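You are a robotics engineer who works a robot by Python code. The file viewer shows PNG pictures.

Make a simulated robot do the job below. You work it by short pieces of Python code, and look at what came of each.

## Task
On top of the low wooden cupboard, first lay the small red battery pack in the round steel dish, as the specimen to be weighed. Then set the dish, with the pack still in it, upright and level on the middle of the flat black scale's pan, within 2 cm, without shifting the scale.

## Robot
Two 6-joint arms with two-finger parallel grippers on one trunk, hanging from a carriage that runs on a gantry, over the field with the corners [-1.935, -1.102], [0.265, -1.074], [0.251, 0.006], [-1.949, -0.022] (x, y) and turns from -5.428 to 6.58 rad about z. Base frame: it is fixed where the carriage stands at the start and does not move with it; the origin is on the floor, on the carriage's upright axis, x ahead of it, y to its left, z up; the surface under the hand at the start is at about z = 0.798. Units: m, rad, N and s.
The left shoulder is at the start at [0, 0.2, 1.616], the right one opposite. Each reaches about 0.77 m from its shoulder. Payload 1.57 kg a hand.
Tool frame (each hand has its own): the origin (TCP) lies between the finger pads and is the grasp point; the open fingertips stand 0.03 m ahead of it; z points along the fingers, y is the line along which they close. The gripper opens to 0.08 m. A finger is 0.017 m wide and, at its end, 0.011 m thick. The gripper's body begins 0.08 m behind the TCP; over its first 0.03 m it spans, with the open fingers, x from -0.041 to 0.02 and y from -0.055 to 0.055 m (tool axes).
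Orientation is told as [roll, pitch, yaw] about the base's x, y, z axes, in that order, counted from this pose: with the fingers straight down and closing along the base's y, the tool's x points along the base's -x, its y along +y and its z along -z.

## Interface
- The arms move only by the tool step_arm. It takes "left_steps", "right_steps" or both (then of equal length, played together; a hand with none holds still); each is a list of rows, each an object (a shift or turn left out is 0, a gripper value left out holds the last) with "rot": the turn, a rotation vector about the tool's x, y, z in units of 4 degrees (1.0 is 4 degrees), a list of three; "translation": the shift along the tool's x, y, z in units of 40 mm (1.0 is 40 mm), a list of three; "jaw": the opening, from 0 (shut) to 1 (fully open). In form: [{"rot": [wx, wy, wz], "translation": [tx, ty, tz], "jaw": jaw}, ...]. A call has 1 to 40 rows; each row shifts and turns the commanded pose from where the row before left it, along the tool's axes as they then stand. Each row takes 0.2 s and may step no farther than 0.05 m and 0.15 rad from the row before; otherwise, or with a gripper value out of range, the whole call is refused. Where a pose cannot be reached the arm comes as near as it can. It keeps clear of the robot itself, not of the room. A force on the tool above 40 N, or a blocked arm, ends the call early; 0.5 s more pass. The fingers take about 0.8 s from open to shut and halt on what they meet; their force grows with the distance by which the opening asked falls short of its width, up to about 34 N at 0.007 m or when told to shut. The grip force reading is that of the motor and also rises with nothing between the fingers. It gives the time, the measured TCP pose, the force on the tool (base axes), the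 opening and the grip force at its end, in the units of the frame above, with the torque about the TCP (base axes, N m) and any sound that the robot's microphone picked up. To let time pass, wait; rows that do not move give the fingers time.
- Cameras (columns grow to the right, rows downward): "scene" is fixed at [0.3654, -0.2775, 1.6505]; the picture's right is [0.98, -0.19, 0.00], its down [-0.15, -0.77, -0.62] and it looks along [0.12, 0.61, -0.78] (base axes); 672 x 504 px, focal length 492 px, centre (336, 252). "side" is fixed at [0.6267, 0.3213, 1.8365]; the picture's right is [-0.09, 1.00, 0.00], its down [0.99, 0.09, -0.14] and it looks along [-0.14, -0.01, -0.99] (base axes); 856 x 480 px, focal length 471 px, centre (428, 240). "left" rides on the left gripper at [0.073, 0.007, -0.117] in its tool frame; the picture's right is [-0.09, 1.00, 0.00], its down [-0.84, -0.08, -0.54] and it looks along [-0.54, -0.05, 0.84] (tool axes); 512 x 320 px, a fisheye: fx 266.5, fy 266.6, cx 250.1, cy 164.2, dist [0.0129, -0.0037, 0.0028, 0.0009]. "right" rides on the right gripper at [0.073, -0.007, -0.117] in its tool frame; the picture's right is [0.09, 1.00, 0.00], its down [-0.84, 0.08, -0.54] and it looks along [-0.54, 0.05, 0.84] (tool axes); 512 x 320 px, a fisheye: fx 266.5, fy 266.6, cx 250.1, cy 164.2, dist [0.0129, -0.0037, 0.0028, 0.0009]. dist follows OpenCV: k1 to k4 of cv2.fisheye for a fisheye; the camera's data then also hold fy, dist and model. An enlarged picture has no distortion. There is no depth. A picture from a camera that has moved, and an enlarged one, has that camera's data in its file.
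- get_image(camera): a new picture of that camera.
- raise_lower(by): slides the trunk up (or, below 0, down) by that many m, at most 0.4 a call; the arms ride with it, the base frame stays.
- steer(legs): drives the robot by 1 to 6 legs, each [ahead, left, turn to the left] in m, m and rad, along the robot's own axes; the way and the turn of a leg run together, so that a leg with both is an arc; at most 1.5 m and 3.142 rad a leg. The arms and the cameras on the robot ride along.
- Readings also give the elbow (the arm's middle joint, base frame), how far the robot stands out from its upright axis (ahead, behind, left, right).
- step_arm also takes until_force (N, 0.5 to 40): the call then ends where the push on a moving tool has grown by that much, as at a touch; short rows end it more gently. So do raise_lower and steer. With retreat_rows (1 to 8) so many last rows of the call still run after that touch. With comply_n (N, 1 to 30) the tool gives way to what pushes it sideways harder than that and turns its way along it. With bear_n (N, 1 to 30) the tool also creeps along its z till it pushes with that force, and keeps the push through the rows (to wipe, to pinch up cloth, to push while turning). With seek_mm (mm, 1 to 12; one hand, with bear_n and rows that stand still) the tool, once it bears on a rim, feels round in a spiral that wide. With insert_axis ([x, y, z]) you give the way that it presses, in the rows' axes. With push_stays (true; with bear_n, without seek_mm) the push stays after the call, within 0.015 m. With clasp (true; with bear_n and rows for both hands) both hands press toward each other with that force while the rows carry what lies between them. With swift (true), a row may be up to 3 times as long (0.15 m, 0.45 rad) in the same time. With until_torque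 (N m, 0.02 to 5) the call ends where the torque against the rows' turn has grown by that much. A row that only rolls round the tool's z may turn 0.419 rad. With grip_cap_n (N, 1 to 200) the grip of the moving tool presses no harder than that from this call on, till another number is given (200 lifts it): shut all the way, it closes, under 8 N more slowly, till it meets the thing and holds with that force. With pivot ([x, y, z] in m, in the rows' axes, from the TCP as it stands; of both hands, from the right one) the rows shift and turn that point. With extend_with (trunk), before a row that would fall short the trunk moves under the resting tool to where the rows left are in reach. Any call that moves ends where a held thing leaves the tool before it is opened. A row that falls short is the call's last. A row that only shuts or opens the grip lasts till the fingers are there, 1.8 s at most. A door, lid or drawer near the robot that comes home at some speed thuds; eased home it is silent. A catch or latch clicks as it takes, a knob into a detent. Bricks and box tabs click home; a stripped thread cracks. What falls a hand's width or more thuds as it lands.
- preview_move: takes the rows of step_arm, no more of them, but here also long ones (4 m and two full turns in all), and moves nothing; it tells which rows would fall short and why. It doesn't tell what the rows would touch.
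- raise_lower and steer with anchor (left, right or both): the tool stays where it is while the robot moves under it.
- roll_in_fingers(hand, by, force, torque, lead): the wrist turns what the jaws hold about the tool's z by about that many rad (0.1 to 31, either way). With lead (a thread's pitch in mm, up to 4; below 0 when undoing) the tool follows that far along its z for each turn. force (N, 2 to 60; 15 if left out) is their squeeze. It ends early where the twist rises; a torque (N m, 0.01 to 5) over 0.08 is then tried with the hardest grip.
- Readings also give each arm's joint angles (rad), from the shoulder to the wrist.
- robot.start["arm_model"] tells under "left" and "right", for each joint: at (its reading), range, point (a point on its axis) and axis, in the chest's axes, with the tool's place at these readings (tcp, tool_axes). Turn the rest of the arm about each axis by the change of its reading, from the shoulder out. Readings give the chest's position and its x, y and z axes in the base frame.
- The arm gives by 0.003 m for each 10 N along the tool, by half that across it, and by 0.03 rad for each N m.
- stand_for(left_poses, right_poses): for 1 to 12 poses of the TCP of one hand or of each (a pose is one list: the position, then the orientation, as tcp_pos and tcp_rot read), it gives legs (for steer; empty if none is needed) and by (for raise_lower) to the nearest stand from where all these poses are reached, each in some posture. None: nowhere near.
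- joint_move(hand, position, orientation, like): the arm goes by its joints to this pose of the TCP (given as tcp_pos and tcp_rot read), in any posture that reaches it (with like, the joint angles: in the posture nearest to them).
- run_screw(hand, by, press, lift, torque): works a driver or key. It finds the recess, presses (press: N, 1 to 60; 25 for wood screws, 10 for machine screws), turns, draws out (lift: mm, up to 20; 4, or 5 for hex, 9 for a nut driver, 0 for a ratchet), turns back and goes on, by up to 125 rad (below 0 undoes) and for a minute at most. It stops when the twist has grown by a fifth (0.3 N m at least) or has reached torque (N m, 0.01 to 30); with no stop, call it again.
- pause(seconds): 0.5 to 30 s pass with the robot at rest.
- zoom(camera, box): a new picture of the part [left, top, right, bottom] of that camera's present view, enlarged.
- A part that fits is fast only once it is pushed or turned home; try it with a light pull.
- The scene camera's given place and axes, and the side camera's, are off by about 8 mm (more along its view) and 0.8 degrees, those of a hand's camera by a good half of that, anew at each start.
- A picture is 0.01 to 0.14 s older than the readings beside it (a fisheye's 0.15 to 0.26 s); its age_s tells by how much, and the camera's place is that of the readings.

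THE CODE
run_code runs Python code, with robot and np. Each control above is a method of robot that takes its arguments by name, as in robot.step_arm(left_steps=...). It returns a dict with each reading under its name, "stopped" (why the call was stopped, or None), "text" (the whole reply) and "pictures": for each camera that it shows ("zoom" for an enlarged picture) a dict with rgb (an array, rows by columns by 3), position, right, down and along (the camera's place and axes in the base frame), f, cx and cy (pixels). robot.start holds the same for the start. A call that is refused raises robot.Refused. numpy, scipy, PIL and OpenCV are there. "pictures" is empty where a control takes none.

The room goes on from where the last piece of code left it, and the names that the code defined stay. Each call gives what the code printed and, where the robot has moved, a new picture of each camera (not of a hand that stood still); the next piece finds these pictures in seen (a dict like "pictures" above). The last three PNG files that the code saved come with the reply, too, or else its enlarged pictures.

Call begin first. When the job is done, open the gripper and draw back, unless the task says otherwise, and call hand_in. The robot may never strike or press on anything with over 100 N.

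Request:
begin()

```text
The code runs in /workdir/runs/start0.
time: 0.0
left_tcp_pos: [0.2301, 0.201, 1.0324]
left_tcp_rot: [0.002, -0.502, 0.001]
left_contact_force: [0.7, -0.4, -0.1]
left_wrist_torque: [-0.03, -0.01, 0.03]
left_width: 0.08
left_gripper_force: 0.1
left_joint angles: [0.0, -0.429, 0.0, 1.723, -0.002, -0.792, 0.0]
left_elbow: [-0.0948, 0.2013, 1.3281]
right_tcp_pos: [0.3339, 0.0327, 1.0336]
right_tcp_rot: [0.0, 0.002, 0.0]
right_contact_force: [-0.2, 0.0, 0.3]
right_wrist_torque: [0.01, -0.04, 0.01]
right_width: 0.0801
right_gripper_force: 0.1
right_joint angles: [-0.606, 0.763, 0.0, 0.197, 0.0, -0.96, 0.606]
right_elbow: [0.1936, -0.066, 1.4213]
trunk travel left (down, up): [-0.615, 0.021]
robot x, y, heading: [0.0017, 0.0011, 0.003]
stands out: [0.385, 0.151, 0.263, 0.287]
chest position: [-0.0001, -0.0004, 1.6159]
chest axes: [[1.0, 0.0, 0.0], [0.0, 1.0, 0.0], [0.0, 0.0, 1.0]]
at 0 s; pictures: scene, right, left, side
```

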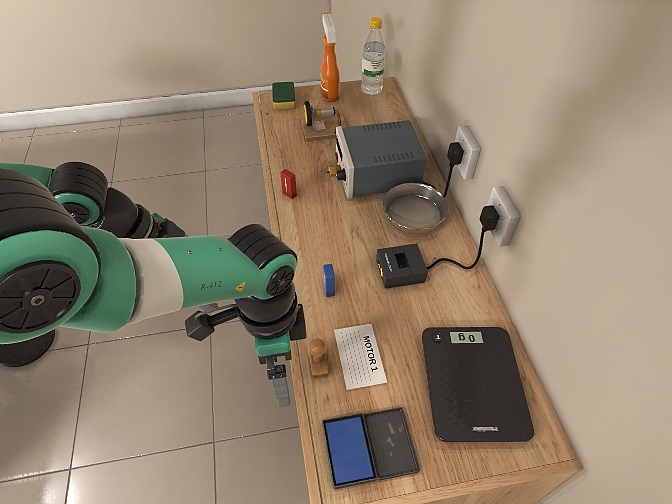

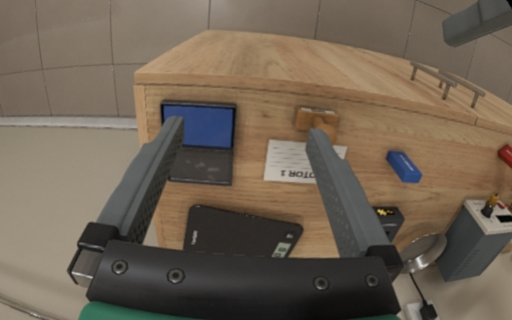

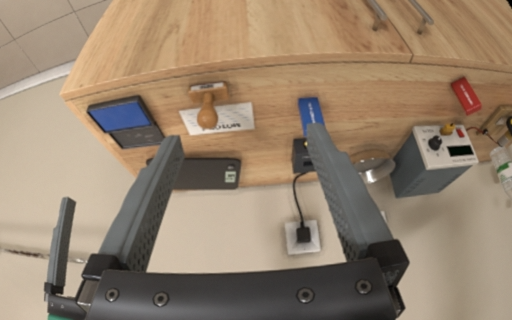

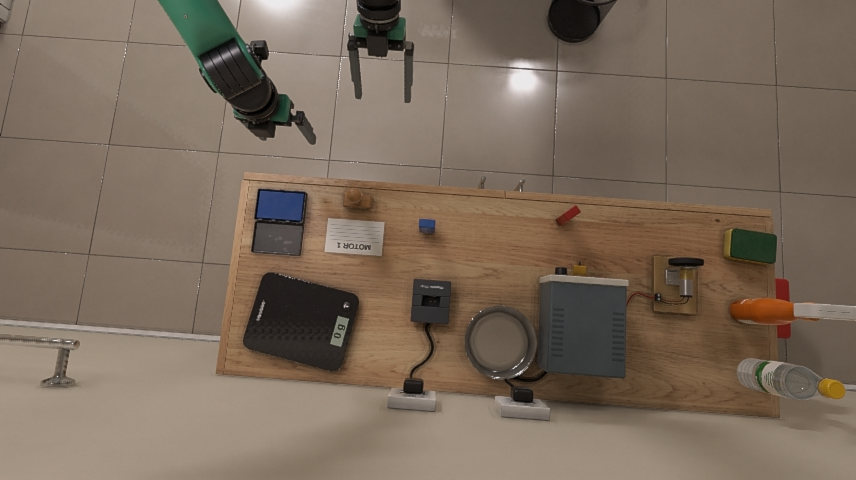

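```python
import numpy as np, cv2
from PIL import Image
print(robot.start.keys())
for k,v in robot.start['pictures'].items():
    print(k,{a:b for a,b in v.items() if a!='rgb'})
print(robot.start['arm_model'])
z1=robot.zoom(camera='side',box=[440,180,640,400])
z2=robot.zoom(camera='scene',box=[260,130,480,300])
z3=robot.zoom(camera='side',box=[220,240,400,390])
for i,z in enumerate([z1,z2,z3]):
    p=z['pictures']['zoom']; print({a:b for a,b in p.items() if a!='rgb'},p['rgb'].shape)
    Image.fromarray(p['rgb']).save(f'z{i}.png')
```

```text
dict_keys(['stopped', 'text', 'time', 'left_tcp_pos', 'left_tcp_rot', 'left_contact_force', 'left_wrist_torque', 'left_width', 'left_gripper_force', 'left_joint angles', 'left_elbow', 'right_tcp_pos', 'right_tcp_rot', 'right_contact_force', 'right_wrist_torque', 'right_width', 'right_gripper_force', 'right_joint angles', 'right_elbow', 'trunk travel left (down, up)', 'robot x, y, heading', 'stands out', 'chest position', 'chest axes', 'pictures', 'arm_model'])
scene {'position': array([ 0.3654, -0.2775,  1.6505]), 'right': array([ 0.9824, -0.1865,  0.    ]), 'down': array([-0.1463, -0.7707, -0.6202]), 'along': array([ 0.1157,  0.6093, -0.7845]), 'f': 491.9, 'cx': 336.0, 'cy': 252.0, 'age_s': 0.117}
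right {'position': array([0.2623, 0.0264, 1.1512]), 'right': array([-0.0907,  0.9958, -0.0015]), 'down': array([0.8376, 0.0771, 0.5408]), 'along': array([ 0.5387,  0.0478, -0.8412]), 'f': 266.5, 'cx': 250.1, 'cy': 164.2, 'fy': 266.6, 'dist': array([ 0.0129, -0.0037,  0.0028,  0.0009]), 'model': 'fisheye', 'age_s': 0.222}
left {'position': array([0.1088, 0.2059, 1.0986]), 'right': array([0.08  , 0.9957, 0.0461]), 'down': array([ 0.4732, -0.0787,  0.8774]), 'along': array([ 0.8773, -0.0484, -0.4775]), 'f': 266.5, 'cx': 250.1, 'cy': 164.2, 'fy': 266.6, 'dist': array([ 0.0129, -0.0037,  0.0028,  0.0009]), 'model': 'fisheye', 'age_s': 0.244}
side {'position': array([0.6267, 0.3213, 1.8365]), 'right': array([-0.0898,  0.996 ,  0.    ]), 'down': array([ 0.9855,  0.0889, -0.1448]), 'along': array([-0.1442, -0.013 , -0.9895]), 'f': 471.1, 'cx': 428.0, 'cy': 240.0, 'age_s': 0.118}
{'left': {'at': [0.00017, -0.42953, 0.0, 1.72264, -0.00122, -0.79203, 0.00052], 'range': [[-1.8675, 1.8675], [-1.15192, 2.16421], [0.0, 0.0], [0.03491, 2.56563], [-2.86234, 2.86234], [-0.95993, 2.00713], [-3.00197, 3.00197]], 'point': [[0.0, 0.1996, 0.0952], [0.0, 0.1996, 0.0], [-0.0378, 0.1996, -0.0826], [-0.0958, 0.1996, -0.2893], [-0.0326, 0.1996, -0.342], [0.1212, 0.1996, -0.3859], [0.1548, 0.1997, -0.4473]], 'axis': [[0.0, 0.0, 1.0], [0.0002, -1.0, 0.0], [0.0, 0.0, 0.0], [0.0002, -1.0, 0.0], [-0.9617, -0.0002, 0.2741], [-0.0002, -1.0, -0.0013], [-0.4804, -0.001, 0.877]], 'slides': [False, False, False, False, False, False, False], 'tcp': [0.2293, 0.1998, -0.5832], 'tool_axes': [[-0.877, 0.0002, -0.4804], [-0.0003, 1.0, 0.001], [0.4804, 0.001, -0.877]]}, 'right': {'at': [-0.6058, 0.76341, 0.0, 0.19652, 0.0, -0.95993, 0.6058], 'range': [[-1.8675, 1.8675], [-1.15192, 2.16421], [0.0, 0.0], [0.03491, 2.56563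], [-2.86234, 2.86234], [-0.95993, 2.00713], [-3.00197, 3.00197]], 'point': [[0.0, -0.1996, 0.0952], [0.0, -0.1996, 0.0], [0.0516, -0.1638, -0.0656], [0.192, -0.0666, -0.1957], [0.2269, -0.0424, -0.2662], [0.3346, 0.0322, -0.3579], [0.3346, 0.0322, -0.4279]], 'axis': [[0.0, 0.0, -1.0], [0.5695, -0.822, 0.0], [0.0, 0.0, 0.0], [0.5695, -0.822, 0.0], [0.6734, 0.4665, -0.5735], [0.5695, -0.822, 0.0], [0.0, 0.0, -1.0]], 'slides': [False, False, False, False, False, False, False], 'tcp': [0.3346, 0.0322, -0.5829], 'tool_axes': [[-1.0, 0.0, 0.0], [0.0, 1.0, 0.0], [0.0, 0.0, -1.0]]}}
{'position': array([0.6267, 0.3213, 1.8365]), 'right': array([-0.0898,  0.996 ,  0.    ]), 'down': array([ 0.9855,  0.0889, -0.1448]), 'along': array([-0.1442, -0.013 , -0.9895]), 'f': 1027.8, 'cx': 183.6, 'cy': 130.9, 'age_s': 0.118} (480, 856, 3)
{'position': array([ 0.3654, -0.2775,  1.6505]), 'right': array([ 0.9824, -0.1865,  0.    ]), 'down': array([-0.1463, -0.7707, -0.6202]), 'along': array([ 0.1157,  0.6093, -0.7845]), 'f': 1458.3, 'cx': 235.2, 'cy': 361.7, 'age_s': 0.117} (504, 672, 3)
{'position': array([0.6267, 0.3213, 1.8365]), 'right': array([-0.0898,  0.996 ,  0.    ]), 'down': array([ 0.9855,  0.0889, -0.1448]), 'along': array([-0.1442, -0.013 , -0.9895]), 'f': 1507.5, 'cx': 805.6, 'cy': 0.0, 'age_s': 0.118} (480, 856, 3)
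at 0 s; pictures: z0.png, z1.png, z2.png
```

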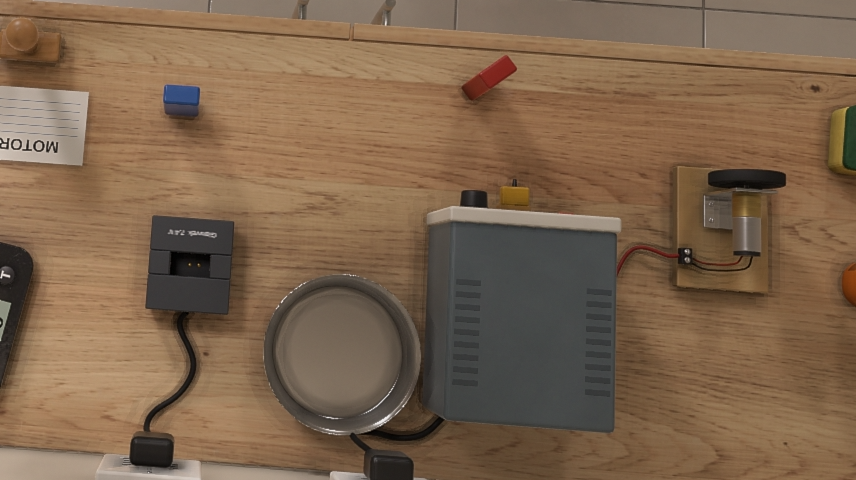

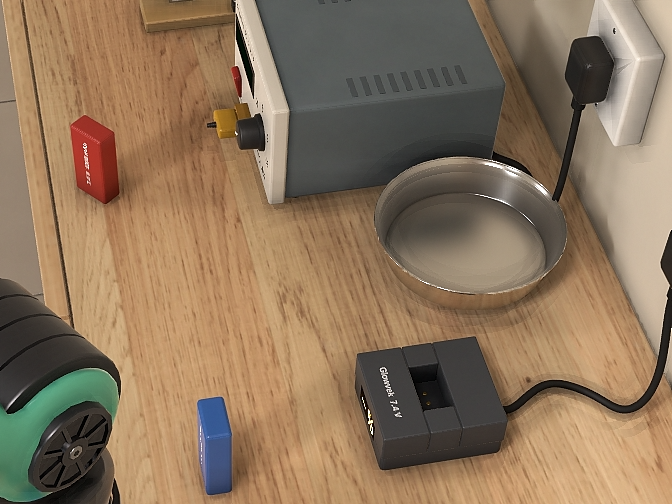

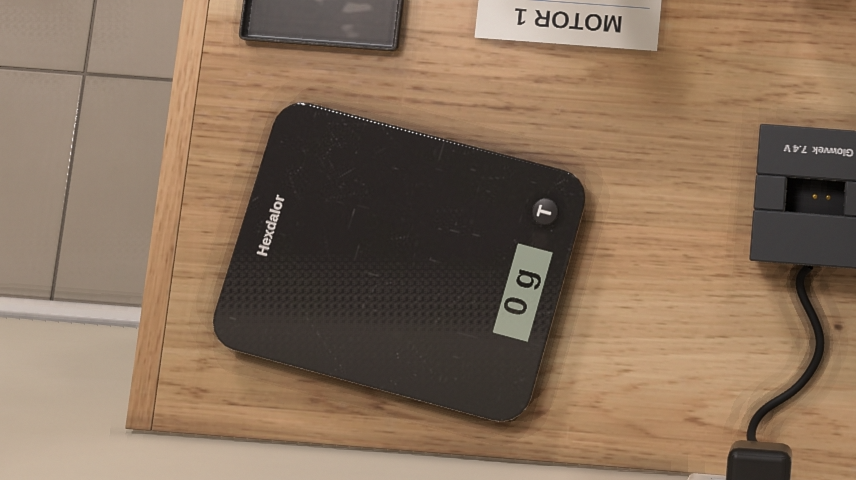

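```python
from scipy.spatial.transform import Rotation as Rot
np.set_printoptions(precision=4,suppress=True)
def ray(c,u,v):
    if c.get('model')=='fisheye':
        K=np.array([[c['f'],0,c['cx']],[0,c['fy'],c['cy']],[0,0,1.]])
        x,y=cv2.fisheye.undistortPoints(np.array([[[u,v]]],float),K,np.array(c['dist'],float))[0,0]
    else:
        x=(u-c['cx'])/c['f'];y=(v-c['cy'])/c['f']
    d=np.array(c['along'])+x*np.array(c['right'])+y*np.array(c['down'])
    return np.array(c['position']),d/np.linalg.norm(d)
def onz(c,u,v,z):
    o,d=ray(c,u,v); return o+d*(z-o[2])/d[2]
def tri(obs):
    A=np.zeros((3,3));b=np.zeros(3);rs=[]
    for c,u,v in obs:
        o,d=ray(c,u,v);M=np.eye(3)-np.outer(d,d);A+=M;b+=M@o;rs.append((o,M))
    p=np.linalg.solve(A,b)
    return p,[round(float(np.linalg.norm(M@(p-o))),4) for o,M in rs]
def proj(c,p):
    q=np.array(p)-np.array(c['position'])
    x,y,z=q@c['right'],q@c['down'],q@c['along']
    if c.get('model')=='fisheye':
        K=np.array([[c['f'],0,c['cx']],[0,c['fy'],c['cy']],[0,0,1.]])
        return cv2.fisheye.distortPoints(np.array([[[x/z,y/z]]]),K,np.array(c['dist'],float))[0,0]
    return np.array([c['cx']+c['f']*x/z,c['cy']+c['f']*y/z])
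Z1,Z2,Z3=[z['pictures']['zoom'] for z in (z1,z2,z3)]
S=robot.start['pictures']
print('pack top',tri([(Z1,503,68),(Z2,93,129)]))
print('dish rim c',tri([(Z1,342,354),(Z2,471,222)]))
print('dish bottom c',tri([(Z1,337,354),(Z2,468,240)]))
print('blue top',tri([(Z1,182,95),(Z2,214,417)]))
print('tab corner',tri([(S['side'],216,374),(S['scene'],583,467)]))
print('T',tri([(Z3,545,211),(S['scene'],438,337)]))
for uv in [(285,97),(590,175),(523,428),(207,343)]: print(onz(Z3,*uv,0.82))
for uv in [(264,350),(420,354),(342,274),(342,434)]: print(onz(Z1,*uv,0.835))
a=robot.zoom(camera='side',box=[540,195,596,235])['pictures']['zoom']
b=robot.zoom(camera='scene',box=[260,160,320,205])['pictures']['zoom']
c=robot.zoom(camera='left',box=[420,60,512,130])['pictures']['zoom']
for i,p in enumerate([a,b,c]): Image.fromarray(p['rgb']).save(f'z{i}.png')
```

```text
pack top (array([0.4049, 0.6091, 0.8485]), [0.0128, 0.0128])
dish rim c (array([0.69  , 0.4775, 0.816 ]), [0.0083, 0.0083])
dish bottom c (array([0.6907, 0.4761, 0.7964]), [0.0073, 0.0073])
blue top (array([0.4543, 0.3013, 0.8524]), [0.0064, 0.0064])
tab corner (array([ 0.8112, -0.1283,  0.7794]), [0.004, 0.004])
T (array([0.641 , 0.1417, 0.8003]), [0.0053, 0.0053])
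[ 0.576  -0.0362  0.82  ]
[0.6096 0.1747 0.82  ]
[0.777  0.1492 0.82  ]
[ 0.7417 -0.0647  0.82  ]
[0.6845 0.4036 0.835 ]
[0.6748 0.5522 0.835 ]
[0.606  0.4729 0.835 ]
[0.7553 0.4831 0.835 ]
at 0 s; pictures: z0.png, z1.png, z2.png
```

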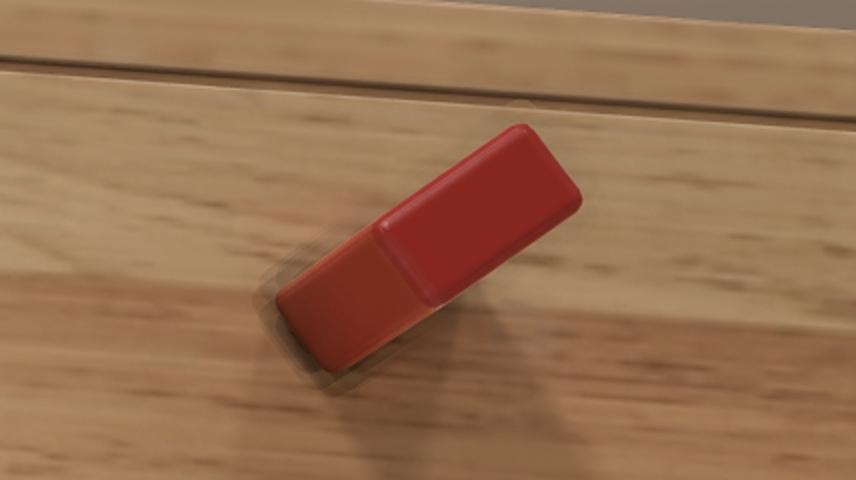

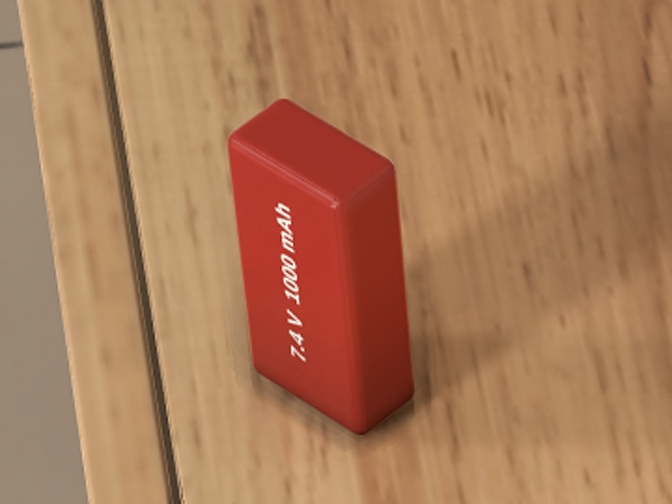

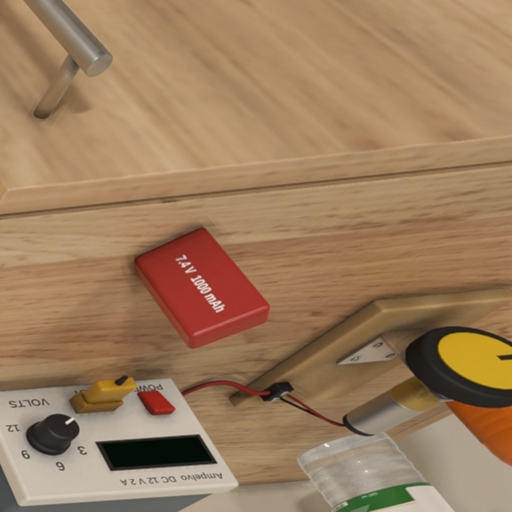

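```python
from scipy.optimize import least_squares
R0=np.diag([-1.,1,-1])
def Rof(rpy): return Rot.from_euler('xyz',rpy).as_matrix()@R0
def rpyof(R): return Rot.from_matrix(R@R0.T).as_euler('xyz')
AM=robot.start['arm_model']
def fk(hand,q):
    m=AM[hand];R=np.eye(3);t=np.zeros(3);pts=[]
    for i in range(7):
        a=np.array(m['axis'][i]);p=np.array(m['point'][i])
        pts.append(R@p+t)
        if np.linalg.norm(a)<.5: continue
        Ri=Rot.from_rotvec(a/np.linalg.norm(a)*(q[i]-m['at'][i])).as_matrix()
        t=R@(p-Ri@p)+t;R=R@Ri
    return R@np.array(m['tcp'])+t,R@np.array(m['tool_axes']).T,pts
print(fk('left',AM['left']['at'])[:2],Rof(robot.start['left_tcp_rot']))
idx=[0,1,3,4,5,6]
def ik(hand,p,R,chest,head=0,q0=None):
    m=AM[hand];rg=np.array(m['range'])[idx]
    Rc=Rot.from_euler('z',head).as_matrix()
    pl=Rc.T@(np.array(p)-chest);Rl=Rc.T@R
    def f(x):
        q=np.zeros(7);q[idx]=x;a,b,_=fk(hand,q)
        return np.r_[a-pl,0.2*Rot.from_matrix(b@Rl.T).as_rotvec()]
    x0=np.array(q0 if q0 is not None else [0.5,0.2,0,1.0,0,-0.5,0])[idx]
    x0=np.clip(x0,rg[:,0]+1e-4,rg[:,1]-1e-4)
    s=least_squares(f,x0,bounds=(rg[:,0],rg[:,1]))
    q=np.zeros(7);q[idx]=s.x
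    return q,np.linalg.norm(s.fun)
for cx in (0.05,0.15,0.24):
  for cz in (1.62,1.5,1.4):
    ch=np.array([cx,0,cz]);print('chest',ch)
    for name,p,rpy in [('pick60',[0.395,0.59,0.845],[0,-1.05,0.68]),('place-30',[0.68,0.48,0.835],[0,0.52,0.5]),('place0',[0.68,0.48,0.835],[0,0,0.5]),('dish',[0.61,0.46,0.845],[0,0,0]),('scale',[0.61,0.05,0.86],[0,0,0])]:
        q,e=ik('left',p,Rof(rpy),ch);print('  ',name,q.round(2),round(e,4))
```

```text
(array([ 0.2293,  0.1998, -0.5832]), array([[-0.877 , -0.0003,  0.4804],
       [ 0.0002,  1.    ,  0.001 ],
       [-0.4804,  0.001 , -0.877 ]])) [[-0.8766 -0.002   0.4812]
 [-0.0009  1.      0.0025]
 [-0.4812  0.0018 -0.8766]]
chest [0.05 0.   1.62]
   pick60 [ 0.89  0.42  0.    0.25 -0.68  0.15  0.53] 0.1809
   place-30 [ 0.42  0.72  0.    0.25  0.03 -0.66  0.07] 0.3437
   place0 [ 0.42  0.68  0.    0.25 -0.   -0.45  0.08] 0.3015
   dish [ 0.44  0.64  0.    0.25 -0.   -0.47 -0.43] 0.2476
   scale [-0.26  0.62  0.    0.25 -0.   -0.49  0.26] 0.2133
chest [0.05 0.   1.5 ]
   pick60 [ 0.91  0.48  0.    0.25 -0.69  0.22  0.54] 0.0845
   place-30 [ 0.43  0.84  0.    0.25  0.03 -0.81  0.07] 0.2793
   place0 [ 0.42  0.79  0.    0.25 -0.   -0.56  0.08] 0.2271
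   dish [ 0.44  0.76  0.    0.25 -0.   -0.62 -0.43] 0.1714
   scale [-0.26  0.76  0.    0.25 -0.   -0.67  0.26] 0.1373
chest [0.05 0.   1.4 ]
   pick60 [ 0.94  0.54  0.    0.25 -0.76  0.31  0.6 ] 0.0093
   place-30 [ 0.43  0.96  0.    0.24  0.03 -0.96  0.07] 0.237
   place0 [ 0.42  0.91  0.    0.25 -0.   -0.71  0.08] 0.1763
   dish [ 0.44  0.9   0.    0.25 -0.   -0.8  -0.44] 0.1206
   scale [-0.26  0.91  0.    0.25  0.   -0.89  0.26] 0.0881
chest [0.15 0.   1.62]
   pick60 [ 1.11  0.35  0.    0.25 -0.97  0.26  0.65] 0.1564
   place-30 [ 0.49  0.66  0.    0.25  0.01 -0.7   0.01] 0.2878
   place0 [ 0.49  0.61  0.    0.25 -0.   -0.46  0.01] 0.2432
   dish [ 0.52  0.57  0.    0.25 -0.   -0.48 -0.51] 0.193
   scale [-0.31  0.55  0.    0.25 -0.   -0.51  0.31] 0.1561
chest [0.15 0.   1.5 ]
   pick60 [ 1.17  0.4   0.    0.25 -1.    0.4   0.66] 0.06
   place-30 [ 0.49  0.8   0.    0.25  0.01 -0.89  0.01] 0.2213
   place0 [ 0.49  0.74  0.    0.25 -0.   -0.61  0.01] 0.165
   dish [ 0.52  0.71  0.    0.25 -0.   -0.68 -0.51] 0.113
   scale [-0.31  0.7   0.    0.25 -0.   -0.74  0.31] 0.0763
chest [0.15 0.   1.4 ]
   pick60 [ 1.24  0.24  0.    0.75  1.55 -0.48 -1.84] 0.0
   place-30 [ 0.49  0.96  0.    0.13  0.01 -0.96  0.01] 0.1797
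   place0 [ 0.49  0.87  0.    0.25 -0.   -0.8   0.01] 0.1126
   dish [ 0.52  0.86  0.    0.25  0.   -0.92 -0.52] 0.0609
   scale [-0.31  0.9   0.    0.15  0.   -0.96  0.31] 0.0265
chest [0.24 0.   1.62]
   pick60 [ 1.38  0.32  0.    0.25 -1.24  0.38  0.71] 0.145
   place-30 [ 0.56  0.61  0.    0.25 -0.03 -0.73 -0.05] 0.2426
   place0 [ 0.57  0.55  0.    0.25 -0.   -0.47 -0.07] 0.1963
   dish [ 0.61  0.5   0.    0.25 -0.   -0.49 -0.61] 0.1501
   scale [-0.38  0.47  0.    0.25 -0.   -0.51  0.38] 0.1107
chest [0.24 0.   1.5 ]
   pick60 [ 1.48  0.36  0.    0.25 -1.3   0.58  0.72] 0.0509
   place-30 [ 0.56  0.75  0.    0.24 -0.03 -0.96 -0.05] 0.1742
   place0 [ 0.57  0.69  0.    0.25 -0.   -0.66 -0.07] 0.1147
   dish [ 0.61  0.65  0.    0.25 -0.   -0.73 -0.61] 0.0666
   scale [-0.38  0.63  0.    0.25  0.   -0.81  0.38] 0.0269
chest [0.24 0.   1.4 ]
   pick60 [ 1.56  0.17  0.    0.86  1.36 -0.75 -1.83] 0.0
   place-30 [ 0.56  0.95  0.    0.03 -0.03 -0.96 -0.05] 0.1351
   place0 [ 0.57  0.84  0.    0.25  0.   -0.9  -0.07] 0.061
   dish [ 0.61  0.86  0.    0.15  0.   -0.96 -0.61] 0.0139
   scale [-0.38  0.89  0.    0.03  0.   -0.96  0.38] 0.0257
at 0 s; pictures: none, as the robot has not moved
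```

```python
last=robot.start
def pose(h): return np.array(last[h+'_tcp_pos']),Rof(last[h+'_tcp_rot'])
def rows_to(p0,Ra,p1,Rb,step=0.025,rstep=0.1,jaw=None,minn=1):
    rv=Rot.from_matrix(Ra.T@Rb).as_rotvec()
    n=int(max(minn,np.ceil(np.linalg.norm(p1-p0)/step),np.ceil(np.linalg.norm(rv)/rstep)))
    rows=[];R=Ra.copy();dR=Rot.from_rotvec(rv/n).as_matrix()
    for i in range(n):
        r={'rot':(rv/n/np.radians(4)).tolist(),'translation':(R.T@(p1-p0)/n/0.04).tolist()}
        if jaw is not None:r['jaw']=jaw
        rows.append(r);R=R@dR
    return rows
def show(h='left'):
    print(h,'pos',np.array(last[h+'_tcp_pos']),'rot',np.array(last[h+'_tcp_rot']),'F',last[h+'_contact_force'],'T',last[h+'_wrist_torque'],'w',last[h+'_width'],'gf',last[h+'_gripper_force'],'q',last[h+'_joint angles'],'stopped',last['stopped'],'chest',last['chest position'],last['robot x, y, heading'])
def do(r):
    global last
    last=r;return r
def move(h,p,R=None,step=0.025,rstep=0.1,jaw=None,quiet=False,**kw):
    p0,Ra=pose(h)
    rows=rows_to(p0,Ra,np.array(p,float),Ra if R is None else R,step,rstep,jaw)
    for i in range(0,len(rows),40):
        do(robot.step_arm(**{h+'_steps':rows[i:i+40]},**kw))
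        if last['stopped']:break
    if not quiet:show(h)
    return last
def prev(h,p,R):
    p0,Ra=pose(h)
    return robot.preview_move(**{h+'_steps':rows_to(p0,Ra,np.array(p,float),R,0.04,0.14)})['text']
print(prev('right',[0.24,-0.30,1.17],Rof([0,-0.9,-0.4])))
move('right',[0.24,-0.30,1.17],Rof([0,-0.9,-0.4]))
print(last['text'])
```

```text
right hand would fall short: row 1, 2, 3, 4, 5, 6, 7, 8, 9, 10 (row 1: joint 3 at its end (1 is at the shoulder); short by 0.034 m and 0.087 rad; another posture of the arm reaches the last pose; with extend_with the robot looks for a place from which the rows are in reach)
right pos [0.3334 0.0292 1.034 ] rot [0.    0.002 0.   ] F [0.4, -0.8, -0.9] T [-0.04, -0.01, -0.02] w 0.0801 gf 0.1 q [-0.6, 0.822, 0.0, 0.058, 0.0, -0.88, 0.6] stopped None chest [-0.0001, -0.0004, 1.6159] [0.0017, 0.0011, 0.003]
time: 0.7
left_tcp_pos: [0.23, 0.201, 1.0324]
left_tcp_rot: [0.002, -0.502, 0.001]
left_contact_force: [-0.4, -0.2, -0.1]
left_wrist_torque: [-0.02, 0.01, 0.01]
left_width: 0.08
left_gripper_force: 0.1
left_joint angles: [0.0, -0.429, 0.0, 1.723, -0.002, -0.792, 0.0]
left_elbow: [-0.0948, 0.2013, 1.3281]
right_tcp_pos: [0.3334, 0.0292, 1.034]
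right_tcp_rot: [0.0, 0.002, 0.0]
right_contact_force: [0.4, -0.8, -0.9]
right_wrist_torque: [-0.04, -0.01, -0.02]
right_width: 0.0801
right_gripper_force: 0.1
right_joint angles: [-0.6, 0.822, 0.0, 0.058, 0.0, -0.88, 0.6]
right_elbow: [0.2002, -0.0614, 1.4327]
right hand out of reach, approached as far as the arm can: row 1 (row 1: joint 3 at its end (1 is at the shoulder); short by 0.022 m and 0.052 rad)
right joints allow a turn about the tool's z of: [2.269, -3.491]
trunk travel left (down, up): [-0.615, 0.021]
robot x, y, heading: [0.0017, 0.0011, 0.003]
stands out: [0.385, 0.151, 0.263, 0.287]
chest position: [-0.0001, -0.0004, 1.6159]
chest axes: [[1.0, 0.0, 0.0], [0.0, 1.0, 0.0], [0.0, 0.0, 1.0]]
at 1 s; pictures: scene, right, side
```

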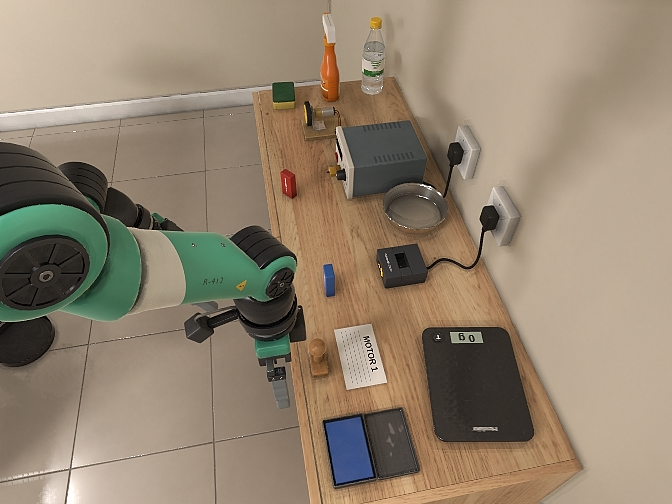

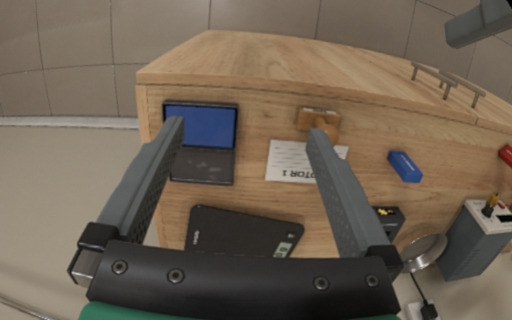

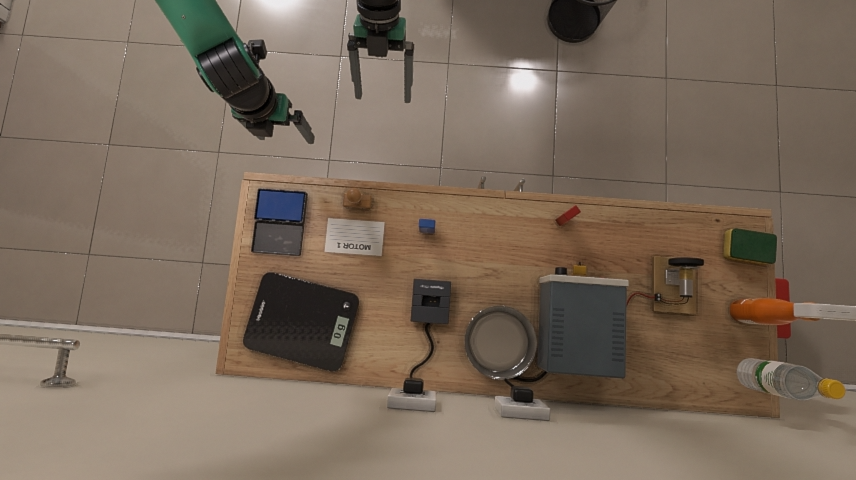

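```python
q,e=ik('right',[0.27,-0.30,1.15],Rof([0,-0.9,-0.35]),np.array([0,0,1.616]),0,[0.3,-0.4,0,1.7,0,-0.5,0]);print(q,e)
do(robot.joint_move(hand='right',position=[0.27,-0.30,1.15],orientation=[0,-0.9,-0.35],like=q.tolist()))
show('right');print(last['text'])
```

```text
[ 0.3654 -0.5186  0.      2.0332  0.0208 -0.6148 -0.0266] 6.955896168196401e-11
right pos [ 0.2696 -0.2994  1.1497] rot [ 0.005 -0.9   -0.355] F [-0.3, 0.2, -0.1] T [0.03, 0.02, -0.01] w 0.0801 gf 0.1 q [0.365, -0.52, 0.0, 2.039, 0.021, -0.62, -0.024] stopped None chest [0.0002, 0.0004, 1.615] [0.0017, 0.0011, 0.003]
time: 4.0
left_tcp_pos: [0.2301, 0.201, 1.0324]
left_tcp_rot: [0.002, -0.502, 0.001]
left_contact_force: [-0.1, 0.0, -0.3]
left_wrist_torque: [0.02, -0.01, -0.01]
left_width: 0.08
left_gripper_force: 0.1
left_joint angles: [0.0, -0.429, 0.0, 1.726, -0.002, -0.796, 0.0]
left_elbow: [-0.0976, 0.1986, 1.3256]
right_tcp_pos: [0.2696, -0.2994, 1.1497]
right_tcp_rot: [0.005, -0.9, -0.355]
right_contact_force: [-0.3, 0.2, -0.1]
right_wrist_torque: [0.03, 0.02, -0.01]
right_width: 0.0801
right_gripper_force: 0.1
right_joint angles: [0.365, -0.52, 0.0, 2.039, 0.021, -0.62, -0.024]
right_elbow: [-0.113, -0.1568, 1.3374]
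trunk travel left (down, up): [-0.615, 0.021]
robot x, y, heading: [0.0017, 0.0011, 0.003]
stands out: [0.314, 0.179, 0.263, 0.358]
chest position: [0.0002, 0.0004, 1.615]
chest axes: [[1.0, 0.0, 0.0], [0.0, 1.0, 0.0], [0.0, 0.0, 1.0]]
at 4 s; pictures: scene, right, side
```

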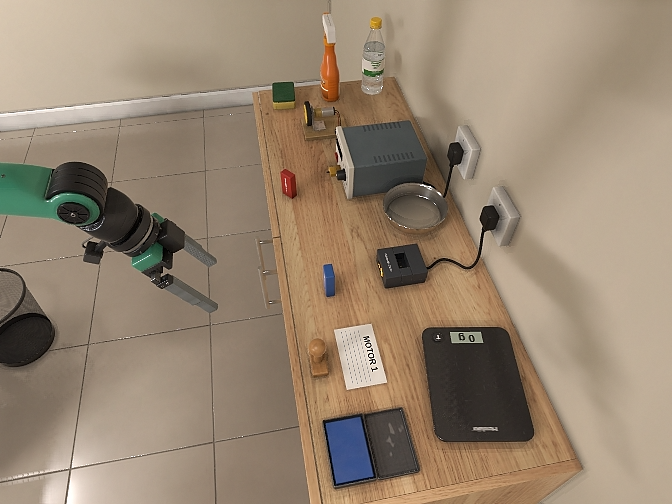

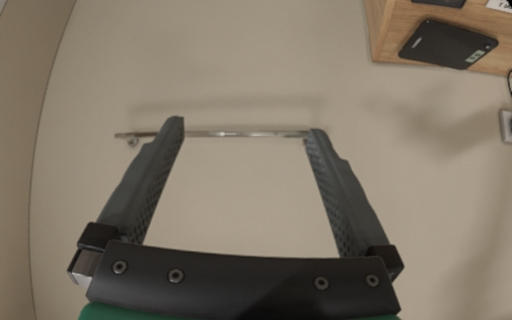

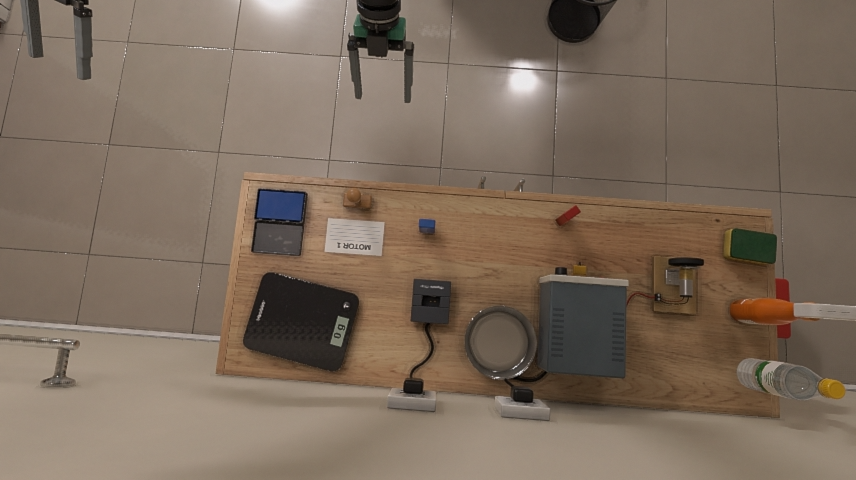

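```python
REF={}
for k,(cam,box) in {'dish_side':('side',[430,295,573,391]),'dish_scene':('scene',[360,165,472,249]),'scale_side':('side',[200,260,410,380]),'scale_scene':('scene',[385,315,565,450])}.items():
    REF[k]=robot.zoom(camera=cam,box=box)['pictures']['zoom']
    Image.fromarray(REF[k]['rgb']).save(k+'.png')
REF['side']=seen['side'];REF['scene']=seen['scene']
PA,PB,PC=a,b,c
for cz in (1.36,1.3,1.25):
    ch=np.array([0,0,cz]);print(ch)
    for name,p,rpy in [('pick60',[0.41,0.60,0.845],[0,-1.05,0.68]),('pre',[0.33,0.535,0.90],[0,-1.05,0.68]),('lift',[0.41,0.60,0.98],[0,-1.05,0.68])]:
        q,e=ik('left',p,Rof(rpy),ch);print('  ',name,q.round(2),round(e,4))
    for hd in (-0.3,-0.6):
      ch=np.array([0.24,-0.005,cz])
      for name,p,R in [('place',[0.66,0.46,0.835],Rof([0,-0.52,0.8])@Rot.from_euler('z',2.9).as_matrix()),('dish',[0.63,0.42,0.84],Rof([0,-0.3,0.8])@Rot.from_euler('z',1.57).as_matrix()),('scale',[0.61,0.07,0.86],Rof([0,-0.3,-0.3])@Rot.from_euler('z',1.57).as_matrix())]:
        q,e=ik('left',p,R,ch,hd,[1,0.2,0,1,0,-.5,-2]);print('  ',hd,name,q.round(2),round(e,4))
```

```text
[0.   0.   1.36]
   pick60 [ 0.82  0.65  0.    0.25  2.42 -0.17 -2.49] 0.0106
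   pre [ 0.87  0.04  0.    1.48  0.36 -0.5  -0.41] 0.0
   lift [ 0.82  0.37  0.    1.35  0.2  -0.68 -0.22] 0.0
   -0.3 place [ 0.9   0.25  0.    1.24 -0.12 -0.96 -2.66] 0.0065
   -0.3 dish [ 0.89  0.14  0.    1.33 -0.07 -0.96 -1.34] 0.0527
   -0.3 scale [-0.06 -0.21  0.    1.75 -0.02 -0.96 -1.5 ] 0.0648
   -0.6 place [ 1.36  0.15  0.    1.37 -0.02 -0.96 -2.86] 0.0098
   -0.6 dish [ 1.35  0.02  0.    1.47 -0.02 -0.96 -1.51] 0.0544
   -0.6 scale [ 0.26 -0.41  0.    1.93 -0.01 -0.96 -1.53] 0.0594
[0.  0.  1.3]
   pick60 [ 0.82  0.43  0.    0.93  0.38 -0.34 -0.43] 0.0
   pre [ 0.87  0.02  0.    1.75  0.25 -0.74 -0.28] 0.0
   lift [ 0.82  0.4   0.    1.56  0.16 -0.92 -0.17] 0.0
   -0.3 place [ 0.91  0.16  0.    1.48 -0.11 -0.96 -2.69] 0.0398
   -0.3 dish [ 0.89  0.01  0.    1.61 -0.07 -0.96 -1.36] 0.0846
   -0.3 scale [-0.06 -0.31  0.    1.98 -0.02 -0.96 -1.51] 0.0914
   -0.6 place [ 1.37  0.06  0.    1.6  -0.02 -0.96 -2.86] 0.0413
   -0.6 dish [ 1.35 -0.1   0.    1.73 -0.02 -0.96 -1.52] 0.0845
   -0.6 scale [ 0.26 -0.51  0.    2.15 -0.01 -0.96 -1.53] 0.0838
[0.   0.   1.25]
   pick60 [ 0.82  0.38  0.    1.23  0.23 -0.58 -0.26] 0.0
   pre [ 0.87  0.05  0.    1.93  0.21 -0.95 -0.22] 0.0
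   lift [ 0.82  0.42  0.    1.66  0.14 -0.96 -0.14] 0.0165
   -0.3 place [ 0.91  0.1   0.    1.66 -0.1  -0.96 -2.7 ] 0.0645
   -0.3 dish [ 0.9  -0.07  0.    1.8  -0.06 -0.96 -1.37] 0.1083
   -0.3 scale [-0.06 -0.38  0.    2.14 -0.02 -0.96 -1.51] 0.1124
   -0.6 place [ 1.37 -0.    0.    1.77 -0.02 -0.96 -2.87] 0.0651
   -0.6 dish [ 1.35 -0.17  0.    1.91 -0.01 -0.96 -1.52] 0.1072
   -0.6 scale [ 0.26 -0.59  0.    2.32 -0.01 -0.96 -1.53] 0.1031
at 4 s; pictures: dish_scene.png, scale_side.png, scale_scene.png
```

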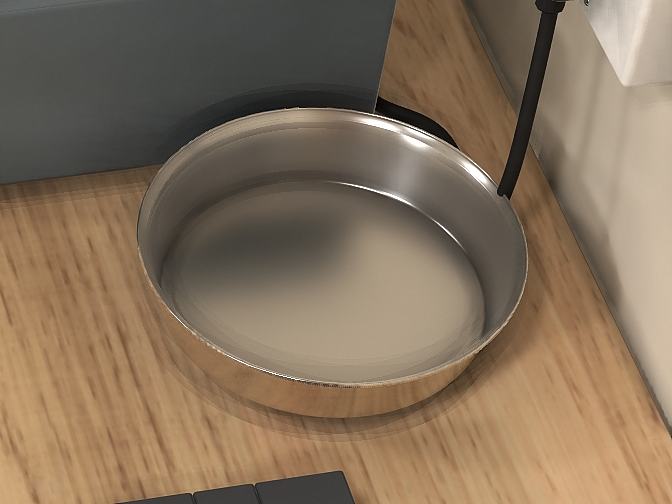

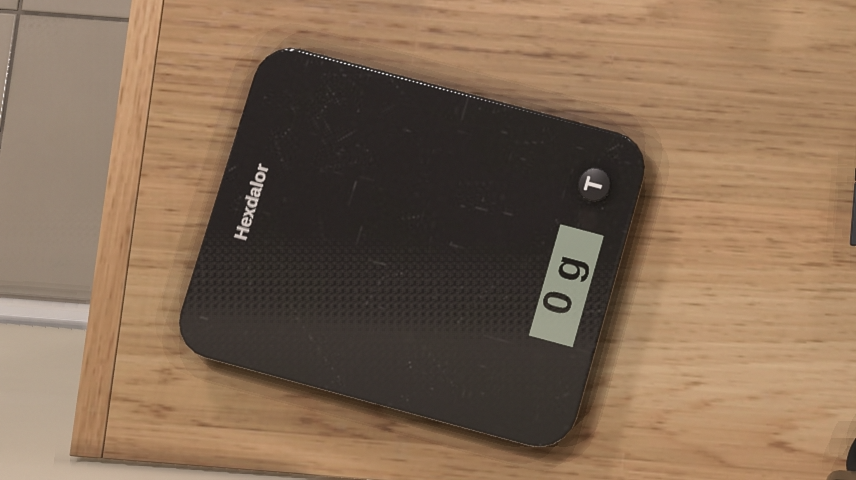

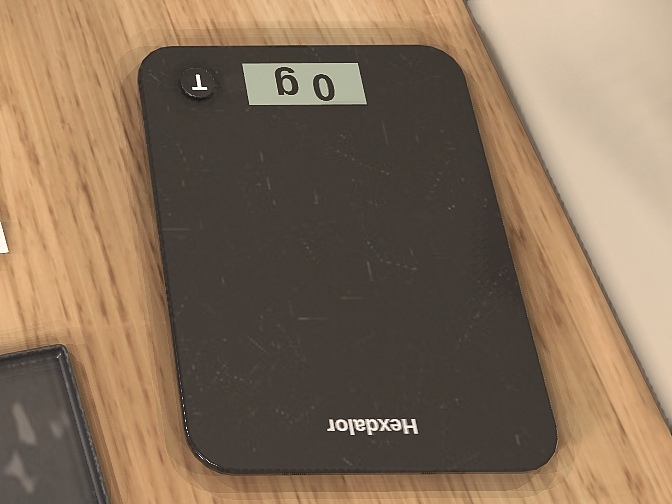

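```python
Rp=Rof([0,-1.05,0.68])
print(prev('left',[0.28,0.47,1.25],Rp))
print(ik('left',[0.28,0.47,1.25],Rp,np.array([0,0,1.616])))
```

```text
every row is in reach
(array([ 0.856 , -0.2312,  0.    ,  2.1485,  0.1979, -0.8837, -0.2148]), np.float64(1.8896230083703462e-11))
at 4 s; pictures: scene, side
```

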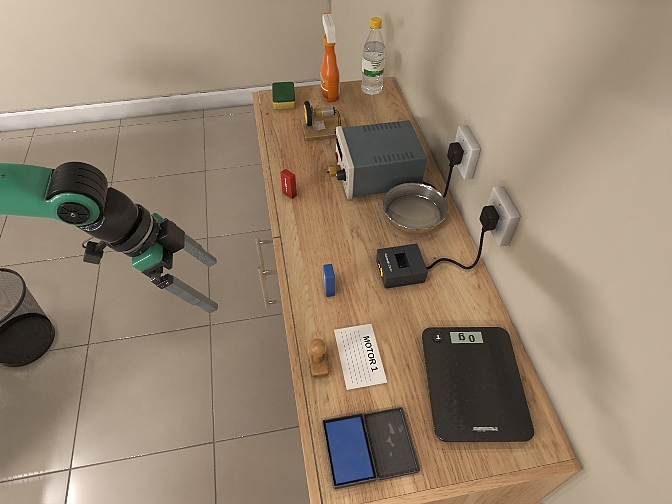

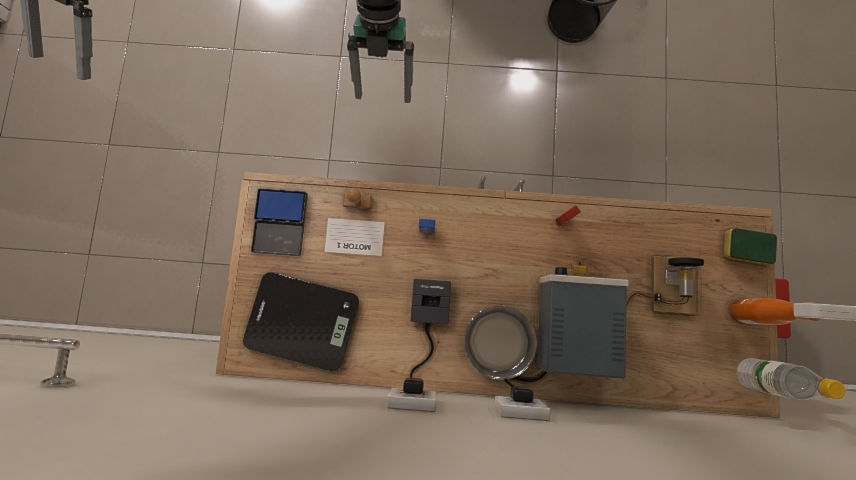

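```python
move('left',[0.28,0.47,1.25],Rp)
do(robot.raise_lower(by=-0.30));show();show('right')
L1=robot.get_image(camera='left')['pictures']['left']
Image.fromarray(L1['rgb']).resize((1024,640),Image.LANCZOS).save('l.png')
```

```text
left pos [0.281 0.469 1.249] rot [ 0.002 -1.043  0.671] F [0.5, 0.3, -0.3] T [-0.03, -0.03, -0.02] w 0.08 gf 0.0 q [0.855, -0.229, 0.0, 2.152, 0.201, -0.897, -0.22] stopped None chest [0.0002, 0.0004, 1.615] [0.0017, 0.0011, 0.003]
left pos [0.2806 0.4692 0.9498] rot [ 0.004 -1.045  0.669] F [0.7, -0.7, -0.1] T [0.02, -0.03, -0.02] w 0.08 gf 0.0 q [0.855, -0.23, 0.0, 2.154, 0.201, -0.895, -0.22] stopped None chest [-0.0012, -0.0002, 1.3153] [0.0017, 0.0011, 0.003]
right pos [ 0.2707 -0.3011  0.8506] rot [ 0.003 -0.9   -0.355] F [0.4, -0.2, -0.1] T [-0.01, 0.0, 0.0] w 0.0801 gf 0.0 q [0.37, -0.518, 0.0, 2.035, 0.028, -0.616, -0.031] stopped None chest [-0.0012, -0.0002, 1.3153] [0.0017, 0.0011, 0.003]
at 12 s; pictures: scene, right, left, side, l.png
```

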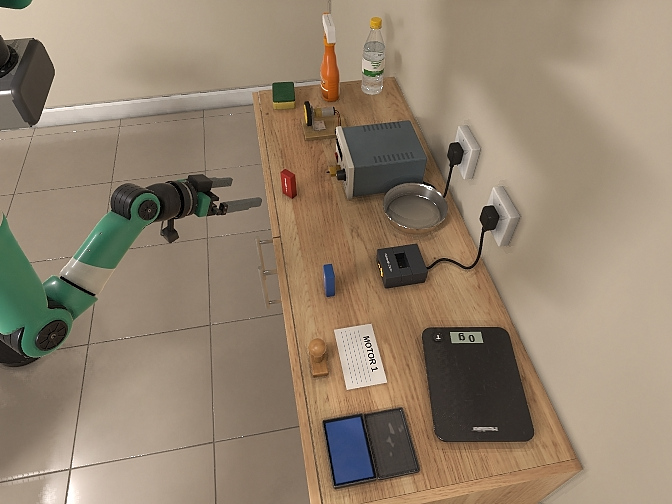

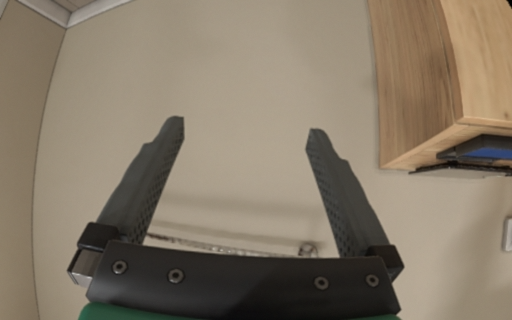

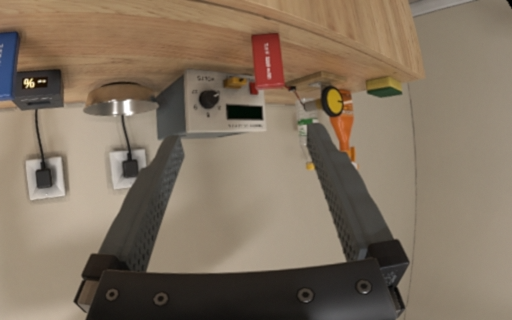

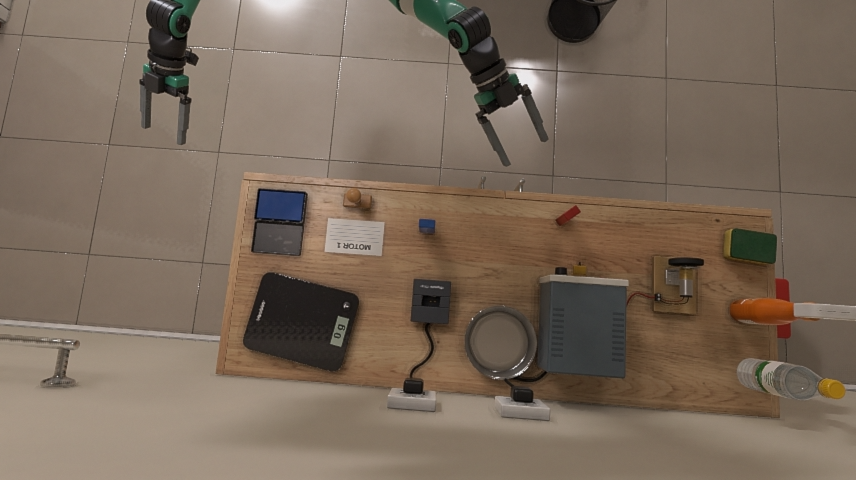

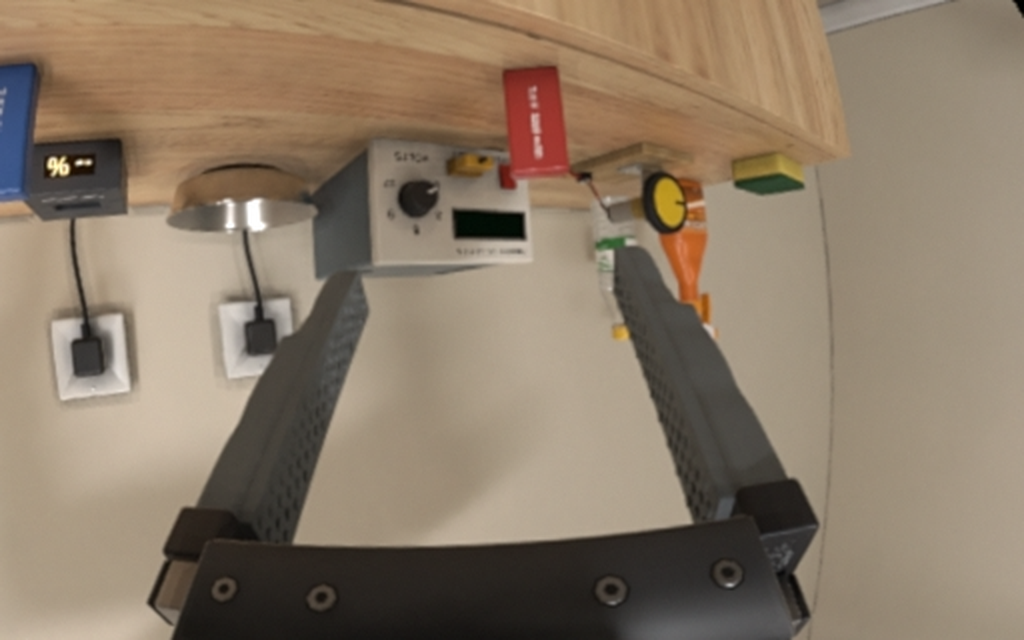

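```python
def zm(cam,box,name=None):
    p=robot.zoom(camera=cam,box=box)['pictures']['zoom']
    if name: Image.fromarray(p['rgb']).save(name+'.png')
    return p
P1=zm('left',[225,18,310,103],'p1');D1=zm('left',[75,55,165,145],'d1')
move('left',[0.325,0.535,0.89],Rp)
P2=zm('left',[195,35,315,155],'p2')
```

```text
left pos [0.324  0.534  0.8903] rot [-0.01  -1.052  0.691] F [0.2, -0.9, 0.0] T [-0.02, 0.0, 0.01] w 0.08 gf 0.0 q [0.888, 0.007, 0.0, 1.66, 0.304, -0.646, -0.344] stopped None chest [-0.0013, -0.0003, 1.3155] [0.0017, 0.0011, 0.003]
at 13 s; pictures: scene, left, side, p1.png, d1.png, p2.png
```

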